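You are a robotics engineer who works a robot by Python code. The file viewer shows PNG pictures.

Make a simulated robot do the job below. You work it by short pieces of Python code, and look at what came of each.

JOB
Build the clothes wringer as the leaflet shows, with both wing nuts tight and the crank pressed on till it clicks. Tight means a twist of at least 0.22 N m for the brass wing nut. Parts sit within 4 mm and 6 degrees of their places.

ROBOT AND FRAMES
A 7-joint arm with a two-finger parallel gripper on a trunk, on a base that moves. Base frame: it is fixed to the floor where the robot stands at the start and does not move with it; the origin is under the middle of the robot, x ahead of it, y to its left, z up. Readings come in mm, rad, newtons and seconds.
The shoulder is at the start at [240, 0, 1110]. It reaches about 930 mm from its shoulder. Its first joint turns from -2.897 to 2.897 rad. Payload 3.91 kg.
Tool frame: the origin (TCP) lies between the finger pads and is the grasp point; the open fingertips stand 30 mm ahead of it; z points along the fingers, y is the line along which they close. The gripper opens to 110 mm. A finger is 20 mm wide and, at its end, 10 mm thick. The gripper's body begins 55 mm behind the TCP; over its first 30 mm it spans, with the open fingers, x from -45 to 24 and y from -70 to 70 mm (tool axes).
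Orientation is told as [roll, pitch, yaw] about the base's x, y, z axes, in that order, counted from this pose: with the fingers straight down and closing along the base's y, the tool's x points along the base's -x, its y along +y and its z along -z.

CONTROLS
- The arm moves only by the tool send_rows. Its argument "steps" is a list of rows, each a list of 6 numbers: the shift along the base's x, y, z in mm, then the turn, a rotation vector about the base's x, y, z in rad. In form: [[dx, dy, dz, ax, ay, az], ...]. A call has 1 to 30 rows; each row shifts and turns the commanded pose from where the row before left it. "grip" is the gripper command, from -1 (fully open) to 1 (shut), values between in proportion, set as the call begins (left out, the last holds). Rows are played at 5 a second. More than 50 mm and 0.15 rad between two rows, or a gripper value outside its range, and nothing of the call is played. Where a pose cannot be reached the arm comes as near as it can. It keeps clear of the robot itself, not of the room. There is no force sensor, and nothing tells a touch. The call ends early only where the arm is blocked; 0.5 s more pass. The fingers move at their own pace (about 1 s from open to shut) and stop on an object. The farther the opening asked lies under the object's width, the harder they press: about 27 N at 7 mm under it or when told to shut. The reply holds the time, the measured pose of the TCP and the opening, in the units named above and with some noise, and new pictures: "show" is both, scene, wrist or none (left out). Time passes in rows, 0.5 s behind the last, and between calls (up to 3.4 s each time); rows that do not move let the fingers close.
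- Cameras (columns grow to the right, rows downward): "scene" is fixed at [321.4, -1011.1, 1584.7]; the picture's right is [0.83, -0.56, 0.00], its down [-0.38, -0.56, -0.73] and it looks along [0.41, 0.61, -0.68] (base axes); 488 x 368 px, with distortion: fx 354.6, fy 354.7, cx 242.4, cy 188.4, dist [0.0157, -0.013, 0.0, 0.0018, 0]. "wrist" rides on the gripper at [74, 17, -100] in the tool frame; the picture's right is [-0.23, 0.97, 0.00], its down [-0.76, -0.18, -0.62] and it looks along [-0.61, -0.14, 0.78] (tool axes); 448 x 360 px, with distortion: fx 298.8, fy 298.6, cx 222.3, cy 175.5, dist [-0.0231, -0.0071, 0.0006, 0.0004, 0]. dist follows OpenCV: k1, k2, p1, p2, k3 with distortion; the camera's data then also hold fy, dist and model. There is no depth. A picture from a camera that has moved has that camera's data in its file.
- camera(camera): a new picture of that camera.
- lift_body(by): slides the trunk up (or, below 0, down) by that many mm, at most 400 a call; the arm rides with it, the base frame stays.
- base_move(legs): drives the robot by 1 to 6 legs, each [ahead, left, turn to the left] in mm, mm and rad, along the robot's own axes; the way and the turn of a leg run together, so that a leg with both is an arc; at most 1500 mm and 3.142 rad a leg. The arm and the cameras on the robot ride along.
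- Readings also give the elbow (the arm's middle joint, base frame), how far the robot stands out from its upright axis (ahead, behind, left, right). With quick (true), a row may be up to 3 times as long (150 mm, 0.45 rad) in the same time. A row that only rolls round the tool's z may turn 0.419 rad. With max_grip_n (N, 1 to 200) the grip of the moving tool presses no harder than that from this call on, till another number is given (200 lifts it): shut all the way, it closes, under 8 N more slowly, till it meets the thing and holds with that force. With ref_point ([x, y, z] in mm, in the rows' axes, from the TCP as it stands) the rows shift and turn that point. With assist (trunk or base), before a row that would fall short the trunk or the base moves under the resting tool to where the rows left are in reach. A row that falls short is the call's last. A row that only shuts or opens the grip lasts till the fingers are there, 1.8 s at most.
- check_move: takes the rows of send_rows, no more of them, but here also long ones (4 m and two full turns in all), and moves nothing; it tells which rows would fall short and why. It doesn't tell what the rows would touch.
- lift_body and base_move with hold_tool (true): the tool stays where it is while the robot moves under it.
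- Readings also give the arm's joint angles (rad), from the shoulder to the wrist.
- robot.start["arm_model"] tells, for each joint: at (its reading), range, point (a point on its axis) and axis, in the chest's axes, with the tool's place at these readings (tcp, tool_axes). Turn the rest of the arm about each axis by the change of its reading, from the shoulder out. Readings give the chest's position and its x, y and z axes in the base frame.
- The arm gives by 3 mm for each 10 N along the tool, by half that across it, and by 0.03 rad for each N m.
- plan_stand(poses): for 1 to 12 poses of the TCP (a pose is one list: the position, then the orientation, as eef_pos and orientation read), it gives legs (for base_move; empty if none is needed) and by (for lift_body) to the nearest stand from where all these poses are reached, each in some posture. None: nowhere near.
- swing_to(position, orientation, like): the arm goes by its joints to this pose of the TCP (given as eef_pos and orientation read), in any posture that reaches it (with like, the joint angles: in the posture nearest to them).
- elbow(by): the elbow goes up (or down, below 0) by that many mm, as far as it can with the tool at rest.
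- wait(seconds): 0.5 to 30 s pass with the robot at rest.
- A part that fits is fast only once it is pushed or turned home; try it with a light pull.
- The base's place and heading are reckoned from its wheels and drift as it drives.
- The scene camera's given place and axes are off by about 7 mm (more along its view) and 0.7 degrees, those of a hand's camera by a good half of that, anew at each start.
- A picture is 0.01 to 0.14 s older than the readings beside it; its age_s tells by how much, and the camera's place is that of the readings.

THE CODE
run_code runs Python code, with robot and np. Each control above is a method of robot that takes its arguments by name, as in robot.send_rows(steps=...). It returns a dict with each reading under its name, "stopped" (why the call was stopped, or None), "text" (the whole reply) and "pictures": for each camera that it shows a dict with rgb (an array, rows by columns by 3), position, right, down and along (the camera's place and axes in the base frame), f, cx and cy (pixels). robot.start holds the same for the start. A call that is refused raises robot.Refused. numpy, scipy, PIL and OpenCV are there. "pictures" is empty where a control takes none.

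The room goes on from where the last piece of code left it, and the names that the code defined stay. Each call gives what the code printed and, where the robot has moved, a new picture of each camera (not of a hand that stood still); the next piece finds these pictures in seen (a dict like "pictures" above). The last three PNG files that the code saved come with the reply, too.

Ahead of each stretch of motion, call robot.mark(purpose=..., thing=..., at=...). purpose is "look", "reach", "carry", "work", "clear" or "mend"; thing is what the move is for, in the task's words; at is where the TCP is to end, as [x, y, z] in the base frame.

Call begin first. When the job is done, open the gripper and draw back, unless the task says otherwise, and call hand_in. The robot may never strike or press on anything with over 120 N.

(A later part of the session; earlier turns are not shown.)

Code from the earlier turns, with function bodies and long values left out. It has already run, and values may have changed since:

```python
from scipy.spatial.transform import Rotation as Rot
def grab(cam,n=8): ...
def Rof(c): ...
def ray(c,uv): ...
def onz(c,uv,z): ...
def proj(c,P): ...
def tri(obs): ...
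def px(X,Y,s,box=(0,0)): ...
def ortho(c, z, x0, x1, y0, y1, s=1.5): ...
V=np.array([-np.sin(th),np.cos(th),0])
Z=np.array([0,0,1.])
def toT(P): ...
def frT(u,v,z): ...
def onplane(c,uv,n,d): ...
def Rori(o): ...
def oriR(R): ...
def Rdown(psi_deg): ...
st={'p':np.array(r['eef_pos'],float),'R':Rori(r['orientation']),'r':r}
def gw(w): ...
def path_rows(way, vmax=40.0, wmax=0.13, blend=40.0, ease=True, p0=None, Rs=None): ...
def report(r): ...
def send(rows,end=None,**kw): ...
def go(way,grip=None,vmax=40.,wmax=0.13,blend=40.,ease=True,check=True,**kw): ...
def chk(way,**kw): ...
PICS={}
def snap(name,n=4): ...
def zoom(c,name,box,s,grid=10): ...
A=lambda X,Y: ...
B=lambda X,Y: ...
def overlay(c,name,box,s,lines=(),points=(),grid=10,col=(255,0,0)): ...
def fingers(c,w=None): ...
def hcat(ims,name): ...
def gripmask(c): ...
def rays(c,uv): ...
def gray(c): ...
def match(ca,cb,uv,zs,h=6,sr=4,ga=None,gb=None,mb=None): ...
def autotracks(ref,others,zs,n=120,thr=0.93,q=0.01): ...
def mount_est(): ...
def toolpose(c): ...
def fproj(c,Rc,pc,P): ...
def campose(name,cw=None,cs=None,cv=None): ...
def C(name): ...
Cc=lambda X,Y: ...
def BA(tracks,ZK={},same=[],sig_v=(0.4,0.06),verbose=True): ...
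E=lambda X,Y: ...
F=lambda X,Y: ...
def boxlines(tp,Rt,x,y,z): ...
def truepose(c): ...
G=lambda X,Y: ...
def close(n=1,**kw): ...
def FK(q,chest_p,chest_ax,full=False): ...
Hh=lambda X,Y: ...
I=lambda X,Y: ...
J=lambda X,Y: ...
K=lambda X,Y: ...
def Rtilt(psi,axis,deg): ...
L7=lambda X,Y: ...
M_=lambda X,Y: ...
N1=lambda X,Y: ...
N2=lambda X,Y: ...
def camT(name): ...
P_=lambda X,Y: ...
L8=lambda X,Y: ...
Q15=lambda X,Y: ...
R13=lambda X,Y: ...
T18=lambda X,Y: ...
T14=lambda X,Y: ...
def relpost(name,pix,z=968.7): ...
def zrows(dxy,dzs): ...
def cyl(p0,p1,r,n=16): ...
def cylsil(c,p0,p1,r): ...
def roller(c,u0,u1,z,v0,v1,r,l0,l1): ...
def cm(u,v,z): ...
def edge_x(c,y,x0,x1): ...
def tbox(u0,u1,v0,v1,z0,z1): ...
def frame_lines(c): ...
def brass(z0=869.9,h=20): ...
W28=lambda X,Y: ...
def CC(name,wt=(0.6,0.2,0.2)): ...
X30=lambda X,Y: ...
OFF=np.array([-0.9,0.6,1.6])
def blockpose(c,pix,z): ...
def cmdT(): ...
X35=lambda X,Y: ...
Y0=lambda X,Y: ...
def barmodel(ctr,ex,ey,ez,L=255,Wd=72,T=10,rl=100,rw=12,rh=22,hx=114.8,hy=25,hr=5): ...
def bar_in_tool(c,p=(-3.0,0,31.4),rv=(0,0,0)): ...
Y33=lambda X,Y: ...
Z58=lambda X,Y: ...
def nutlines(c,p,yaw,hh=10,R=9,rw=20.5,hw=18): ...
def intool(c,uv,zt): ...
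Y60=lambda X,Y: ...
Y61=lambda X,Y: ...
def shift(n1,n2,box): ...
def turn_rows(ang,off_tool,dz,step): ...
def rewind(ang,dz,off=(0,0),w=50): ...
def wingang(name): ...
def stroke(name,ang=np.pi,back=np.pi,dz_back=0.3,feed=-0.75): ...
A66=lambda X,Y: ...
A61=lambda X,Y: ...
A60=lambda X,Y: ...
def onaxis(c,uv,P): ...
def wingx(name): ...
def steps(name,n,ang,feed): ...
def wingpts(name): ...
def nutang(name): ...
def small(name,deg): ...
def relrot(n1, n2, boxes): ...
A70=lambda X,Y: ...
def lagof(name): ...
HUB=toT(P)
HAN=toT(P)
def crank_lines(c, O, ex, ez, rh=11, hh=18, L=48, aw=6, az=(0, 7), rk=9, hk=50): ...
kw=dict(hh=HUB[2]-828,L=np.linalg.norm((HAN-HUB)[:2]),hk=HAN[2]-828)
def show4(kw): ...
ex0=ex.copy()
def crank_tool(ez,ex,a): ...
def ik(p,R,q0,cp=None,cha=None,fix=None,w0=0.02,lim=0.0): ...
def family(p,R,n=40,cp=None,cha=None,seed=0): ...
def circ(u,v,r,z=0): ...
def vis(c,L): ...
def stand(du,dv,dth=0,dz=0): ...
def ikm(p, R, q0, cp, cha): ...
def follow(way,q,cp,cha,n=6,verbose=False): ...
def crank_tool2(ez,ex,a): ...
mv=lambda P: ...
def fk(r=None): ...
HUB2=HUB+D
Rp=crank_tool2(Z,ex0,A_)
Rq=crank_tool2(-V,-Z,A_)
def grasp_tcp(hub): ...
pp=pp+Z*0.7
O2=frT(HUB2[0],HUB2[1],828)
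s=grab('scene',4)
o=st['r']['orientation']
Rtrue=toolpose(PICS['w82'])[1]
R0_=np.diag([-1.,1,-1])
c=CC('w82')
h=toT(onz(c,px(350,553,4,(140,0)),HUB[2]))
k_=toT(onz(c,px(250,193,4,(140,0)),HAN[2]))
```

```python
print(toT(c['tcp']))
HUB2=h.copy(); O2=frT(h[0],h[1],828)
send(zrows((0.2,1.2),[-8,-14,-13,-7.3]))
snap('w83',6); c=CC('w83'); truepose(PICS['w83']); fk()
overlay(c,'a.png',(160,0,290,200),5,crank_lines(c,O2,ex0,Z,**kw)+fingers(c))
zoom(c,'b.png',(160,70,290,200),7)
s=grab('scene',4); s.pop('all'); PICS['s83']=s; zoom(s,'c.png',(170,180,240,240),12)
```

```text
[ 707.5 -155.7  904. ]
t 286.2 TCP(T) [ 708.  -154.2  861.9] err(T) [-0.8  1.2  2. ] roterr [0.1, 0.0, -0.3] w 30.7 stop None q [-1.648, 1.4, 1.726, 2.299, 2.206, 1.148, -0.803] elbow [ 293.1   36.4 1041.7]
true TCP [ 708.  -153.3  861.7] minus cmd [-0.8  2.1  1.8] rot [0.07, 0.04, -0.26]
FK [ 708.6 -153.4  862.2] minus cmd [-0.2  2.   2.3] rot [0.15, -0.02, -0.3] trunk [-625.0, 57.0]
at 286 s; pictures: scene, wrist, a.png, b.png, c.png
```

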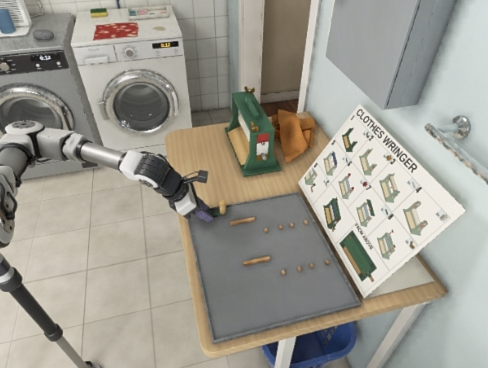

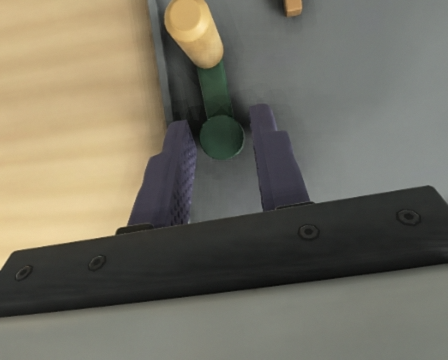

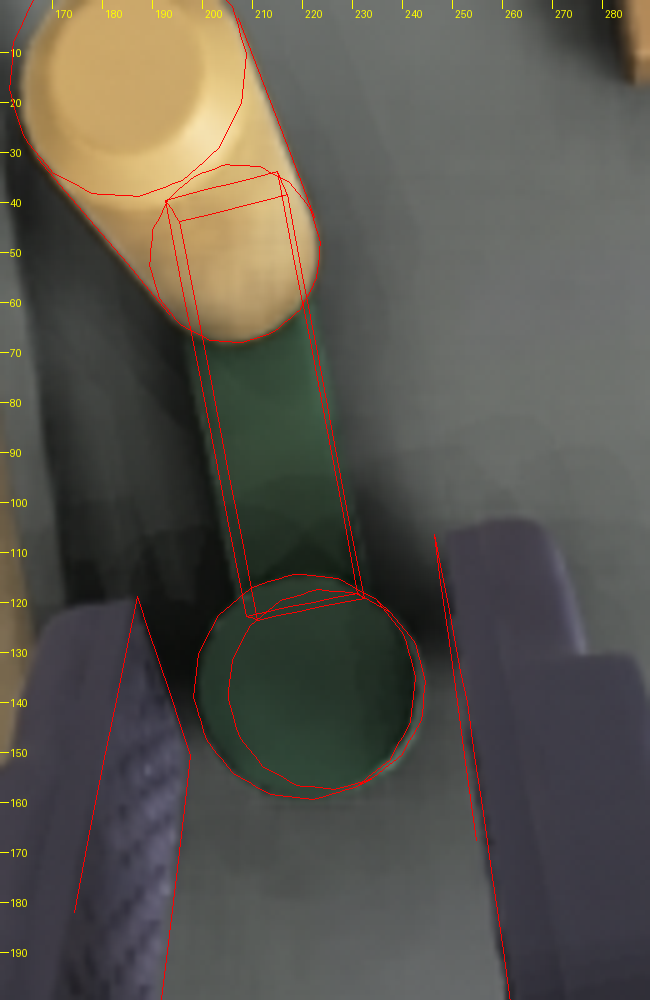

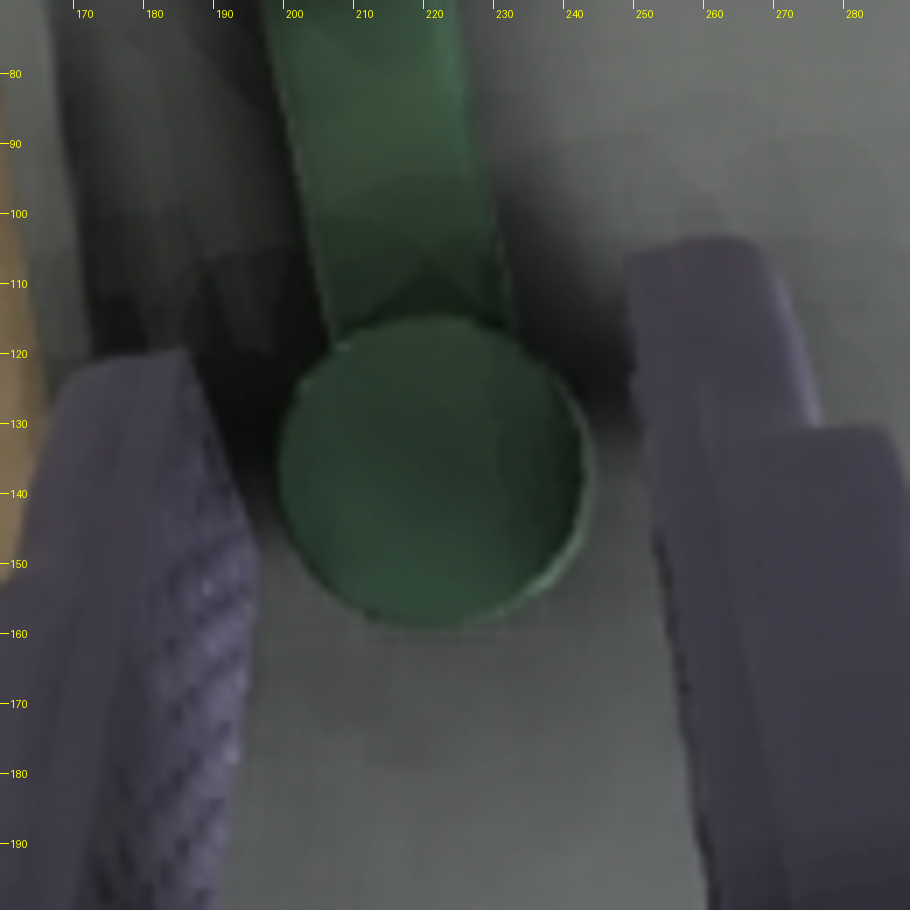

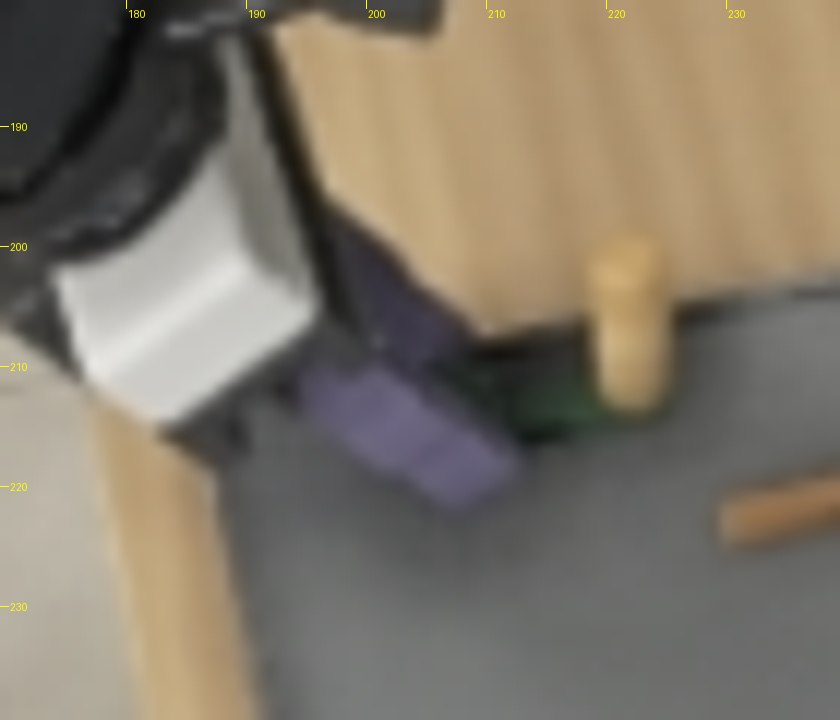

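```python
close(1); snap('w84',6); c=CC('w84'); truepose(PICS['w84'])
hcat([overlay(CC('w83'),None,(160,0,290,170),5,crank_lines(CC('w83'),O2,ex0,Z,**kw)),overlay(c,None,(160,0,290,170),5,crank_lines(c,O2,ex0,Z,**kw))],'a.png')
```

```text
t 287.2 TCP(T) [ 708.  -154.2  861.6] err(T) [-0.8  1.2  1.7] roterr [0.1, 0.0, -0.3] w 21.3 stop None q [-1.648, 1.4, 1.728, 2.299, 2.206, 1.147, -0.803] elbow [ 293.1   36.4 1041.7]
true TCP [ 708.  -153.3  861.4] minus cmd [-0.8  2.1  1.5] rot [0.07, 0.03, -0.26]
at 287 s; pictures: scene, wrist, a.png
```

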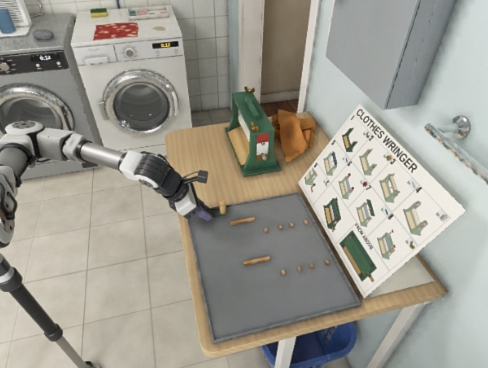

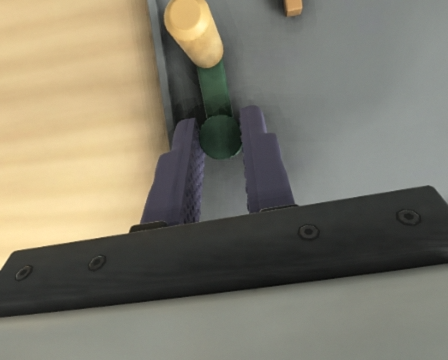

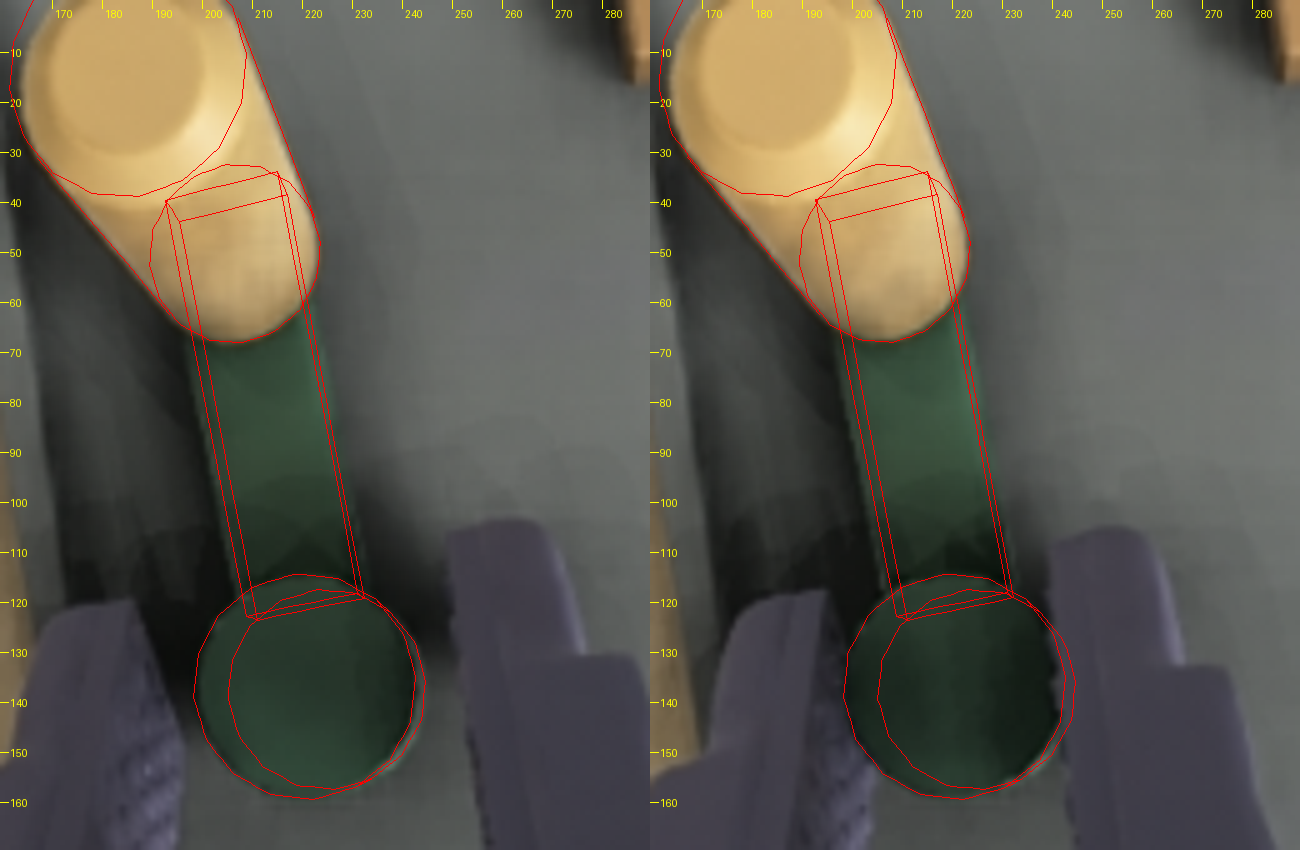

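```python
c=CC('w84')
O_tool=c['Rt'].T@(O2-c['tcp']); ex_tool=c['Rt'].T@ex0; ez_tool=c['Rt'].T@Z; print(O_tool,ex_tool,ez_tool)
def held(c,Ot=None): 
    Ot=O_tool if Ot is None else Ot
    return crank_lines(c,c['tcp']+c['Rt']@Ot,c['Rt']@ex_tool,c['Rt']@ez_tool,**kw)
p_off=frT(933.5,-14.5-30,893)-Rq@O_tool; print(toT(p_off))
robot.mark(purpose='carry',thing='crank',at=[float(x) for x in p_off])
send(zrows((0,0),[4,10,12]))
snap('w85',6); c=CC('w85')
hcat([overlay(CC('w84'),None,(160,0,290,170),5,held(CC('w84'))),overlay(c,None,(160,0,290,170),5,held(c))],'a.png')
```

```text
[-8.   0.4 34.8] [ 0.8 -0.   0.5] [ 0.5 -0.  -0.8]
[933.9 -78.  905.2]
t 288.3 TCP(T) [ 707.  -154.1  886.8] err(T) [-1.8  1.3  0.9] roterr [0.09, 0.17, -0.3] w 21.5 stop None q [-1.644, 1.435, 1.663, 2.314, 2.135, 1.176, -0.801] elbow [ 294.7   39.5 1057.7]
at 288 s; pictures: scene, wrist, a.png
```

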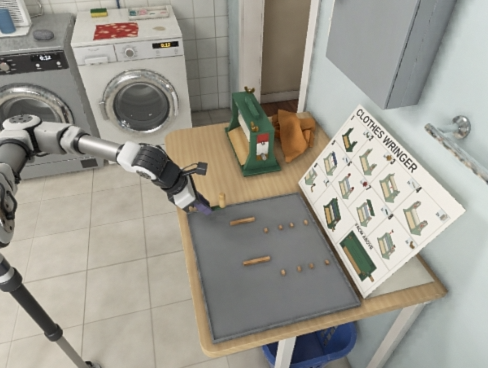

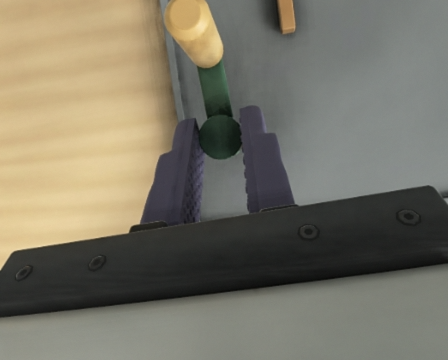

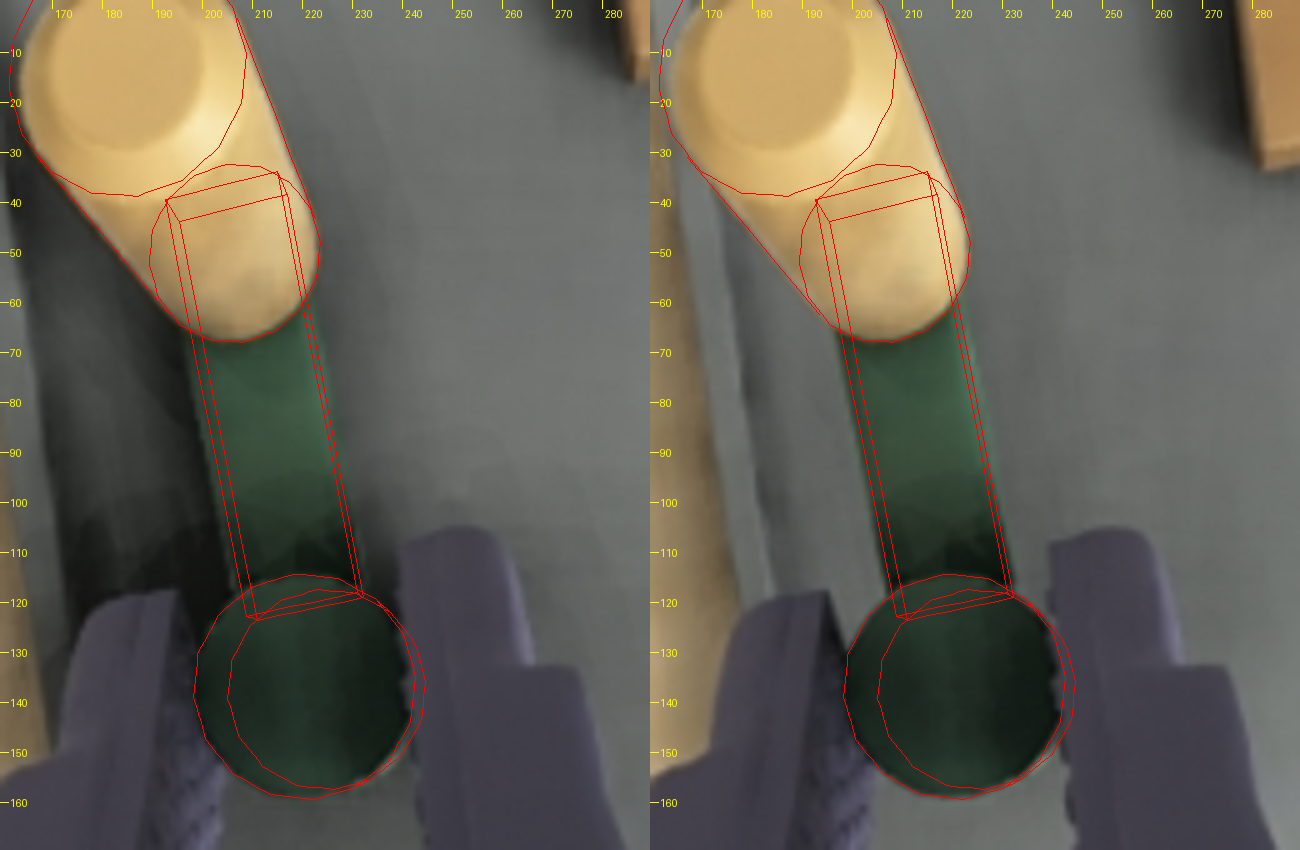

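```python
p1=frT(911.5,-49.5,918)-Rq@O_tool; print(toT(p1))
Rmid=Rot.from_rotvec(0.25*Rot.from_matrix(Rq@Rp.T).as_rotvec()).as_matrix()@Rp
way=[((735,-152,945),Rmid),(cm(*toT(p1)),Rq)]
rows,_=path_rows([(frT(*p),R) for p,R in way],30,0.13,40,True)
# clearance of crank and camera over the tray on the way
p,R=st['p'].copy(),st['R'].copy(); lo=[]
for row in rows:
    p=p+np.array(row[:3]); R=Rot.from_rotvec(row[3:]).as_matrix()@R
    pts_=[O_tool+ex_tool*54,O_tool+ex_tool*54+ez_tool*52,O_tool,np.array([74,17,-100.])]
    lo.append([round(float((p+R@x)[2])) for x in pts_])
print(lo); print(robot.check_move(steps=rows)['text'])
```

```text
[911.9 -83.  930.2]
[[857, 909, 859, 1016], [866, 918, 872, 1027], [876, 926, 886, 1037], [884, 933, 899, 1044], [888, 935, 907, 1046], [886, 930, 909, 1041], [882, 923, 909, 1031], [877, 915, 909, 1022], [873, 908, 909, 1011], [870, 901, 909, 1000], [867, 894, 910, 989], [865, 887, 911, 978], [863, 881, 912, 967], [862, 876, 913, 956], [861, 871, 914, 945], [861, 867, 915, 935], [862, 864, 916, 925], [862, 862, 916, 921]]
every row is in reach
at 288 s; pictures: scene, wrist
```

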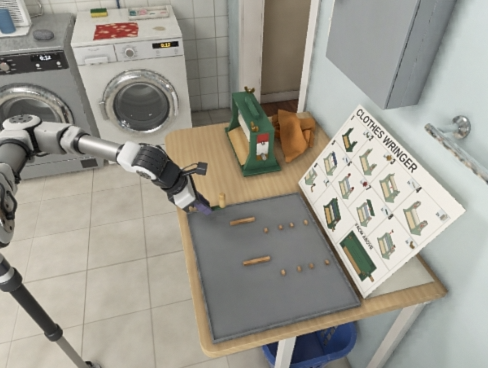

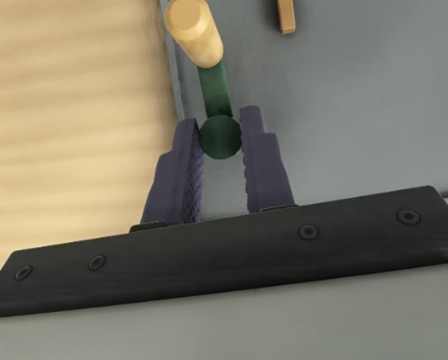

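```python
send(rows)
snap('w86',8); c=CC('w86'); truepose(PICS['w86']); fk()
AX=np.array([933.5,-14.5,893.])
def axle_lines(c,AX): return cylsil(c,frT(*AX),frT(AX[0],AX[1]+24,AX[2]),6)
overlay(c,'a.png',(110,0,310,220),5,held(c)+axle_lines(c,AX))
zoom(c,'b.png',(110,0,310,220),5)
s=grab('scene',4); s.pop('all'); PICS['s86']=s; zoom(s,'c.png',(190,100,350,260),6)
```

```text
t 292.2 TCP(T) [911.  -81.7 930.9] err(T) [-1.7  1.9  2.3] roterr [0.07, 0.37, 0.04] w 21.5 stop None q [-0.602, 1.803, 2.142, 1.192, 1.983, 1.672, 0.997] elbow [ 594.7 -143.8 1176. ]
true TCP [910.8 -81.6 931.6] minus cmd [-1.9  2.1  3. ] rot [0.12, 0.41, -0.11]
FK [912.3 -81.4 931. ] minus cmd [-0.4  2.3  2.4] rot [0.14, 0.35, -0.1] trunk [-625.0, 57.0]
at 292 s; pictures: scene, wrist, a.png, b.png, c.png
```

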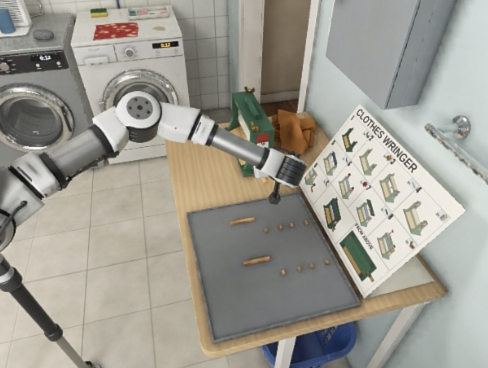

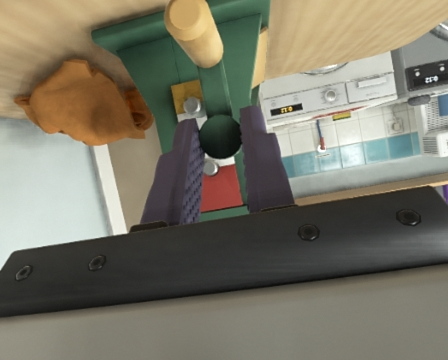

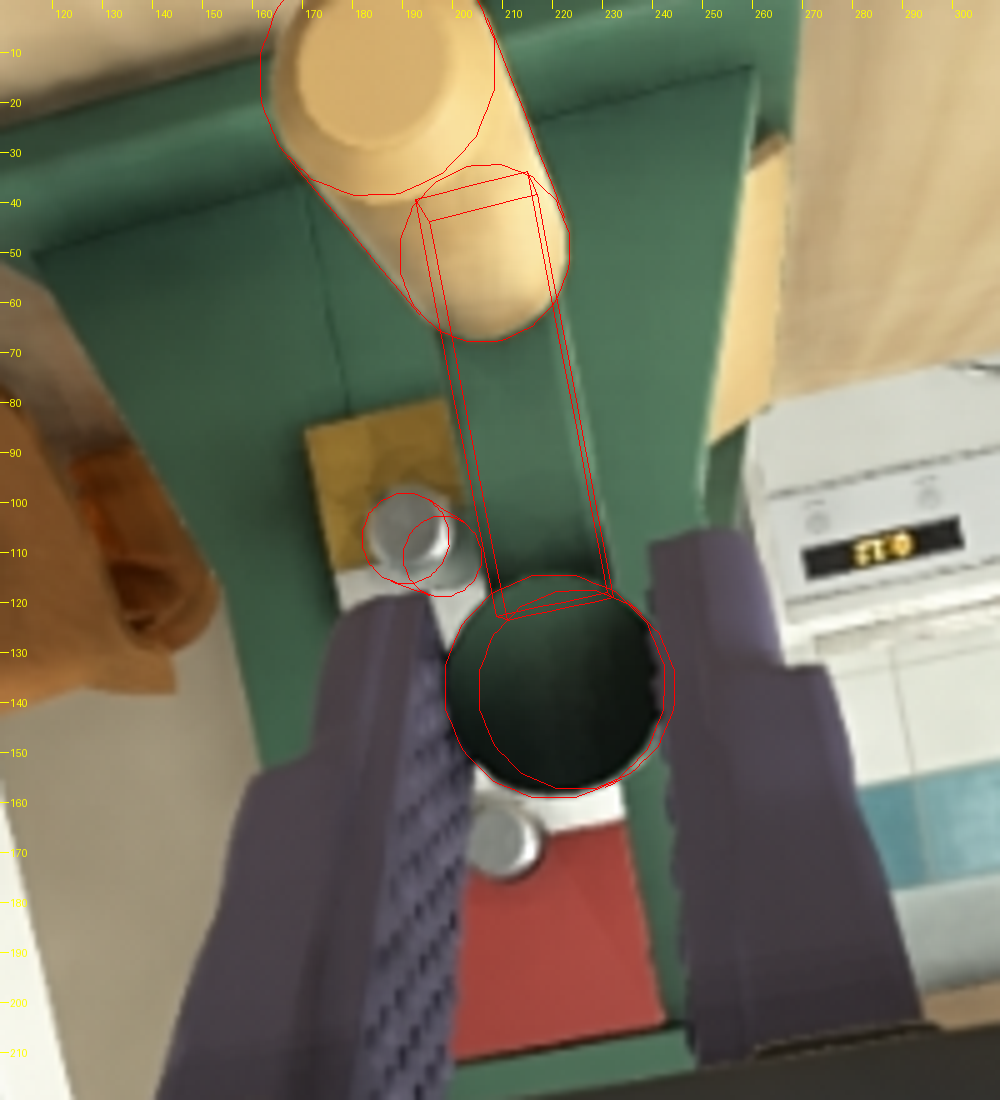

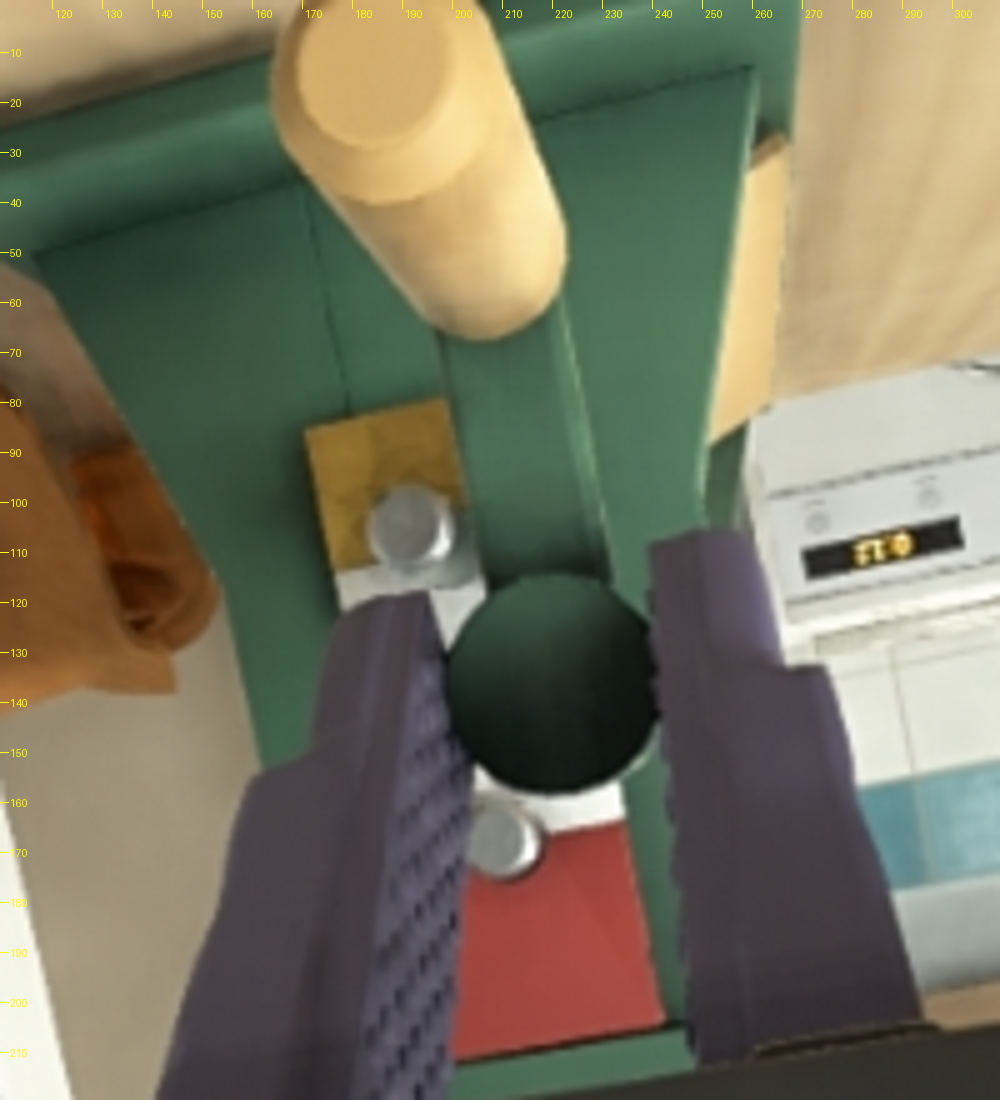

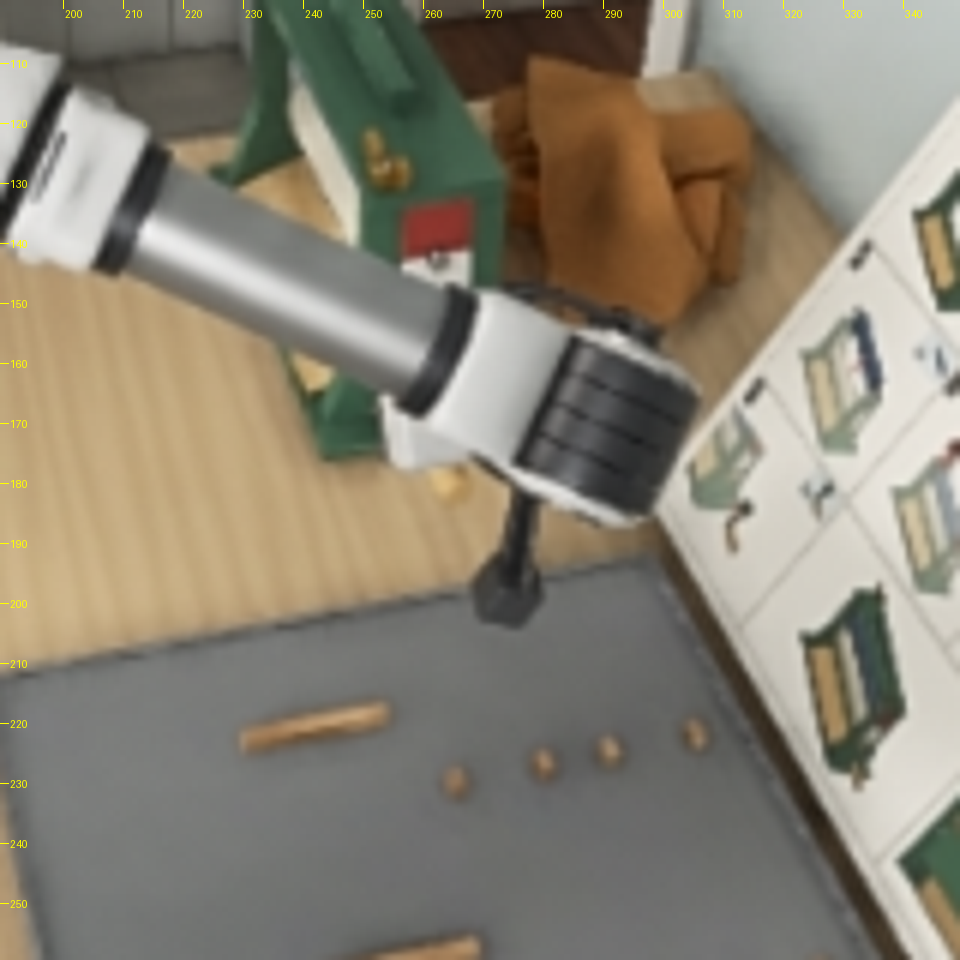

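```python
c=CC('w86')
hcat([zoom(c,None,(165,75,215,125),14,grid=5),zoom(c,None,(192,150,250,215),11,grid=5)],'a.png')
zoom(c,'b.png',(192,108,248,165),14,grid=5)
```

```text
at 292 s; pictures: a.png, b.png
```

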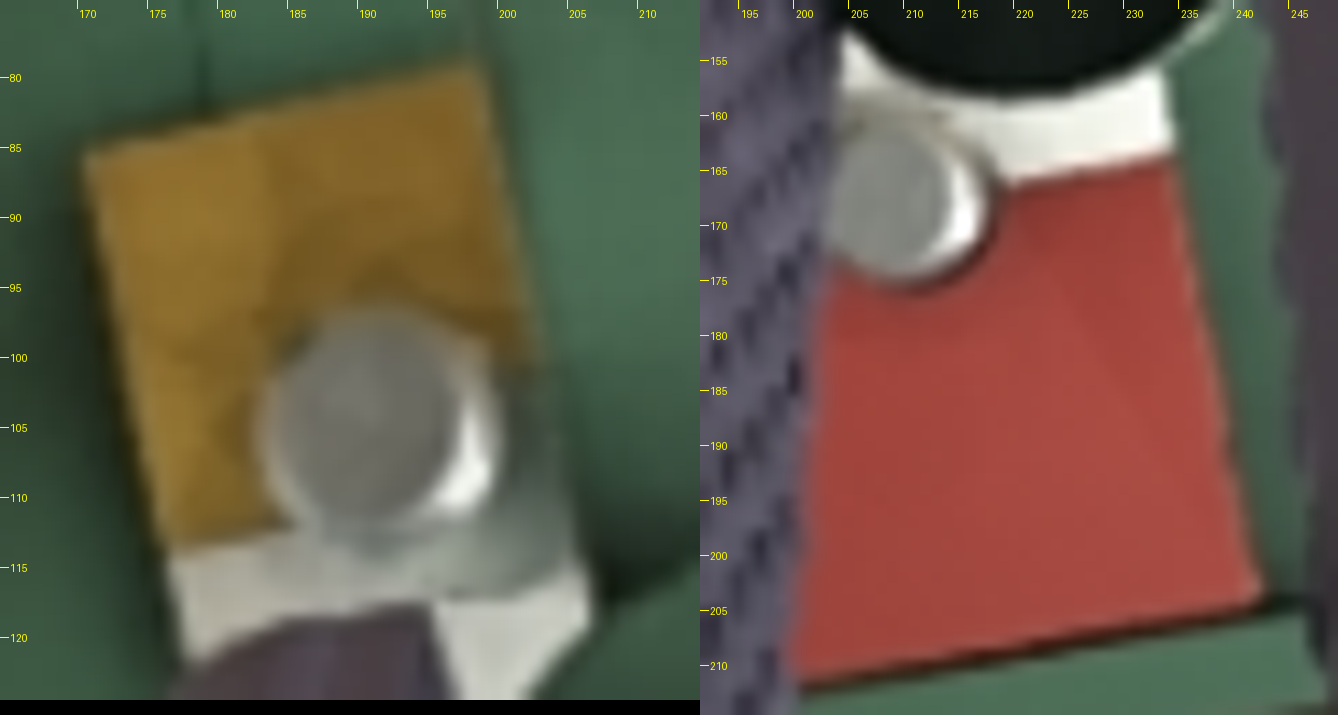

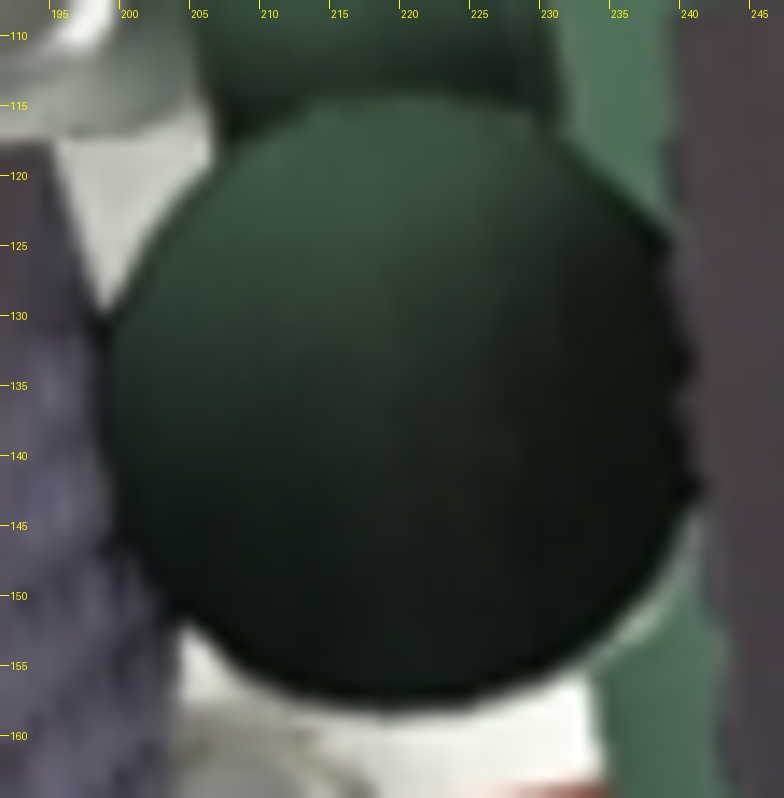

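```python
c=CC('w86')
axe=toT(onplane(c,(191.3,104.9),V,-13.8)); print('axle end',axe)
mk={'rb1':(234.4,163.3),'rb2':(242.7,204.3),'br1':(170.2,85.2),'br2':(199,78.4),'br3':(176.2,114.0)}
MK={k:toT(onplane(c,uv,V,9.3)) for k,uv in mk.items()}; print(MK)
print('blue',toT(onplane(c,(208.8,167.9),V,4)))
Ob=c['tcp']+c['Rt']@O_tool; print('bore face',toT(Ob),'ez',np.round(toT(c['Rt']@ez_tool),4).tolist(),'ex',np.round(toT(c['Rt']@ex_tool),4).tolist(),'tcp',toT(c['tcp']))
# frame axis from the long edges
for nm,a,b in [('base side',(268.3,0),(267.3,26)),]: pass
overlay(c,'a.png',(70,0,300,230),5,frame_lines(c) if False else [[P+frT(-1.2,2.0,-1) for P in L] for L in frame_lines(c)])
```

```text
axle end [932.9 -13.8 891.5]
{'rb1': array([914.1,   9.3, 936.7]), 'rb2': array([913.8,   9.3, 968.4]), 'br1': array([950.4,   9.3, 870.1]), 'br2': array([927.9,   9.3, 870.1]), 'br3': array([950.3,   9.3, 891.9])}
blue [932.9   4.  936.2]
bore face [911.1 -48.9 918.5] ez [0.0009, -1.0, -0.0015] ex [-0.002, 0.0015, -1.0] tcp [911.5 -82.5 930.6]
at 292 s; pictures: a.png
```

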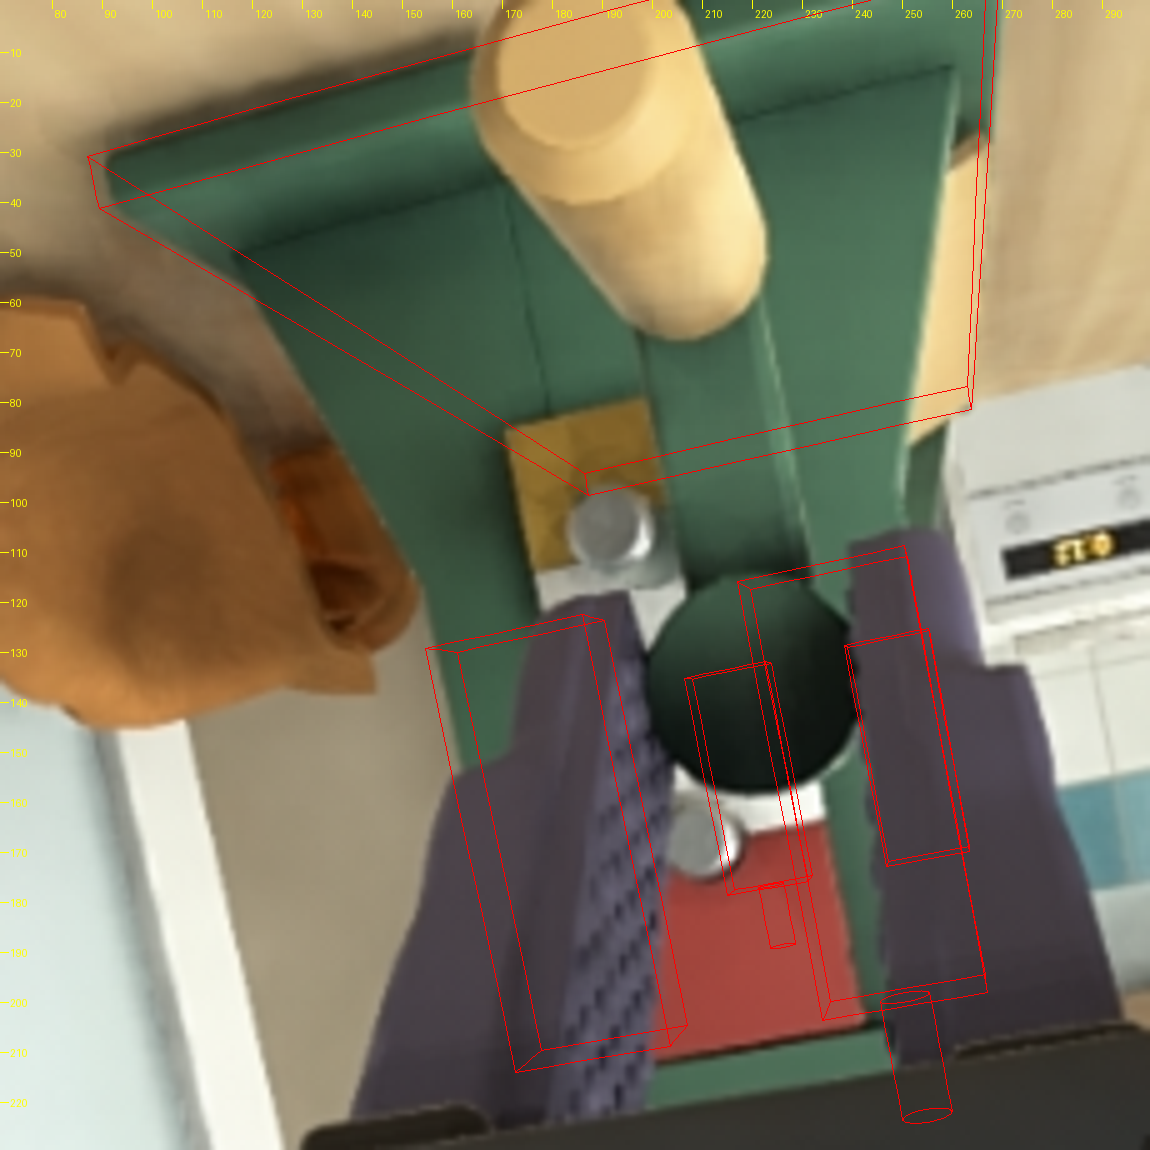

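```python
c0=cmdT(); tgt=c0+np.array([21.8,27.1,-27.0])
robot.mark(purpose='carry',thing='crank',at=[float(x) for x in frT(*(tgt+OFF))])
go([(tuple(tgt),None)],vmax=14)
snap('w87',8); c=CC('w87'); truepose(PICS['w87']); fk()
AX=np.array([932.9,-14.5,891.5])
overlay(c,'a.png',(150,70,290,240),6,held(c)+axle_lines(c,AX),points=[frT(*p) for p in MK.values()]+[frT(932.9,4,936.2)])
print('bore face',toT(c['tcp']+c['Rt']@O_tool))
```

```text
t 293.6 TCP(T) [934.1 -56.3 902.9] err(T) [-0.5  0.2  1.3] roterr [0.07, 0.28, -0.16] w 21.5 stop None q [-0.56, 1.723, 2.176, 1.019, 2.014, 1.592, 1.065] elbow [ 604.  -152.8 1143.1]
true TCP [933.6 -55.1 902.6] minus cmd [-0.9  1.4  1. ] rot [0.16, 0.2, -0.12]
FK [934.  -55.9 903.2] minus cmd [-0.6  0.6  1.6] rot [0.05, 0.3, -0.16] trunk [-625.0, 57.0]
bore face [933.4 -22.3 890.9]
at 294 s; pictures: scene, wrist, a.png
```

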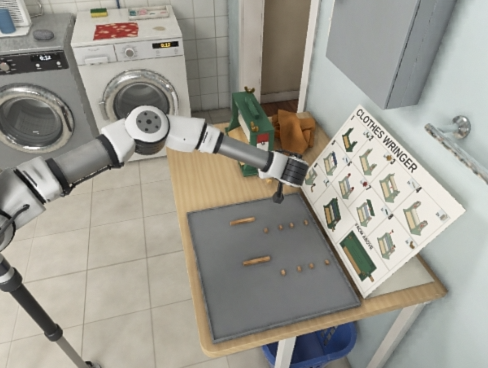

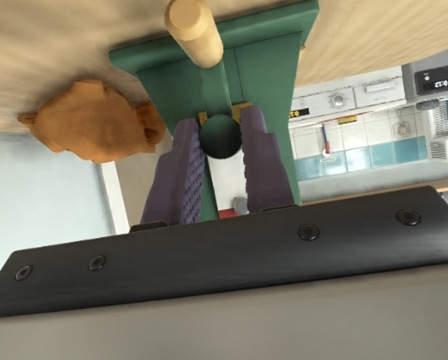

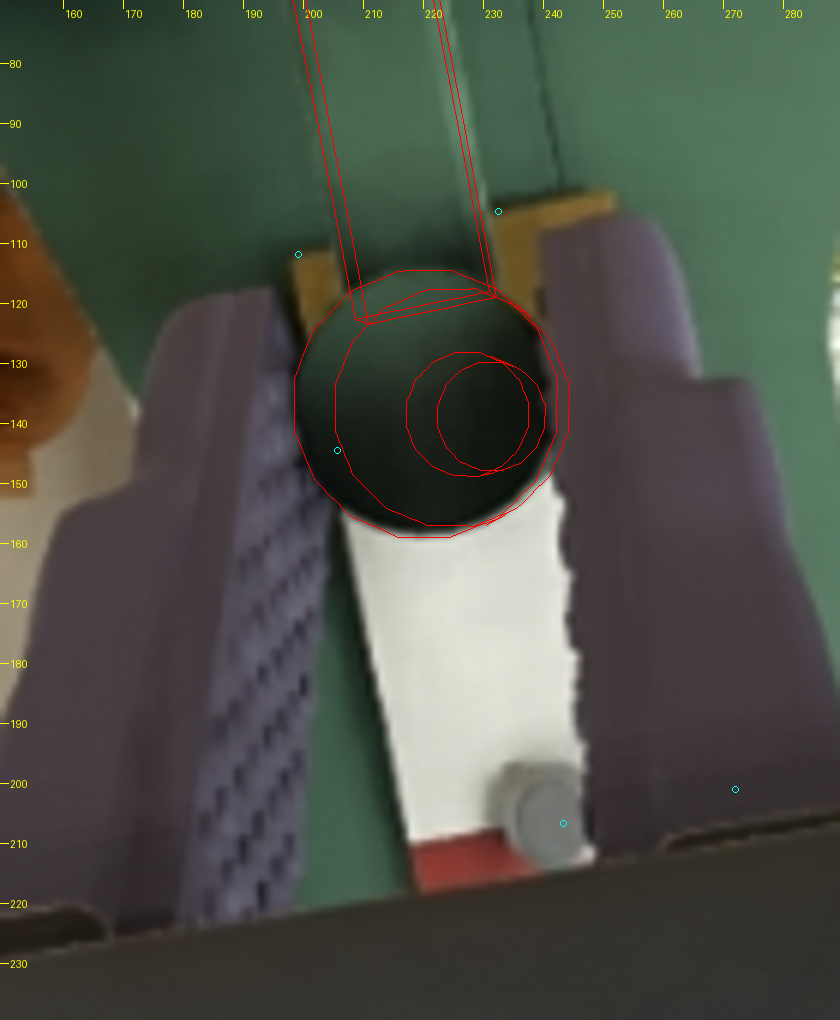

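```python
c=CC('w87')
hcat([zoom(c,None,(190,92,260,125),14,grid=5),zoom(c,None,(210,190,255,222),14,grid=5)],'a.png')
for nm,uv,v in [('br1',(197.9,112.2),9.3),('brR',(252,100.8),9.3),('redL',(217.7,210.3),9.3),('blue',(241.3,206.2),4)]: print(nm,toT(onplane(c,uv,V,v)))
```

```text
br1 [951.3   9.3 870.1]
brR [915.3   9.3 870.2]
redL [951.    9.3 936.8]
blue [934.2   4.  935.6]
at 294 s; pictures: a.png
```

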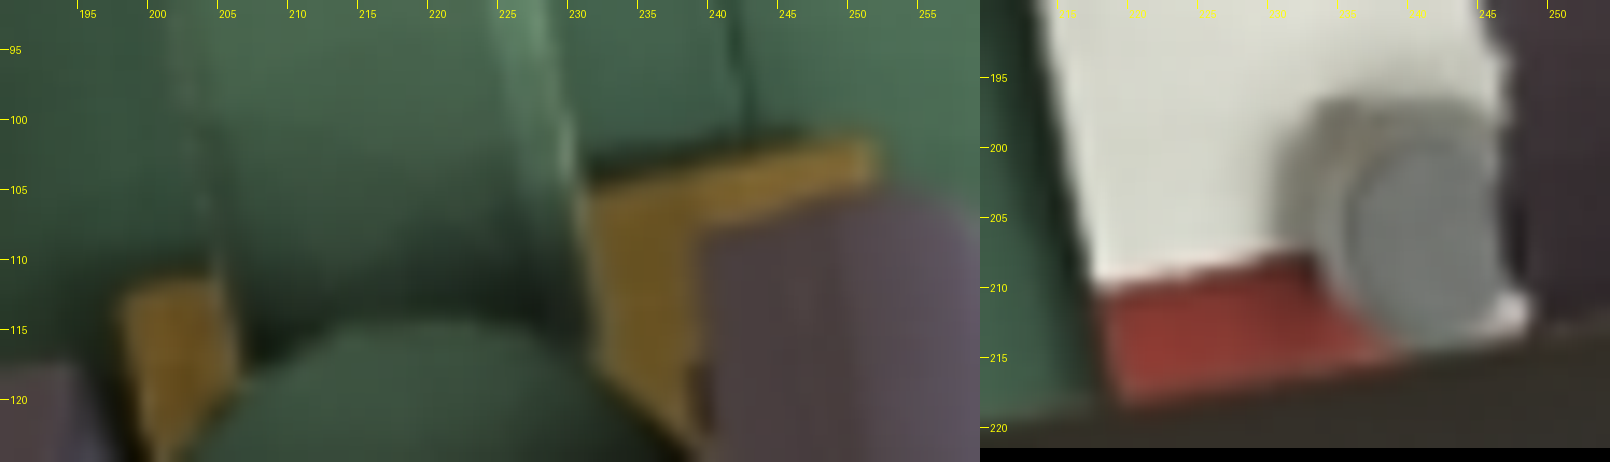

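```python
def trow(du,dv,dz): return [float(x) for x in frT(du,dv,dz)]+[0.,0.,0.]
robot.mark(purpose='work',thing='crank',at=[float(x) for x in frT(933.8,-32,903.7)])
send([trow(0.2,3,0.7),trow(0,3.5,0),trow(0,3,0),trow(0,2.5,0)])
snap('w88',8); c=CC('w88'); truepose(PICS['w88']); fk()
hcat([overlay(CC(k),None,(90,0,340,230),3,held(CC(k))) for k in ['w87','w88']],'a.png')
overlay(c,'b.png',(150,0,290,200),5,held(c))
```

```text
t 294.7 TCP(T) [933.1 -42.8 904.6] err(T) [-1.6  1.7  2.3] roterr [0.07, 0.28, -0.16] w 21.5 stop None q [-0.574, 1.723, 2.18, 1.007, 2.018, 1.574, 1.082] elbow [ 597.5 -147.9 1143.3]
true TCP [933.3 -41.9 905. ] minus cmd [-1.5  2.6  2.7] rot [0.06, 0.23, -0.19]
FK [933.8 -42.5 904.3] minus cmd [-0.9  2.   2. ] rot [0.08, 0.31, -0.15] trunk [-625.0, 57.0]
at 295 s; pictures: scene, wrist, a.png, b.png
```

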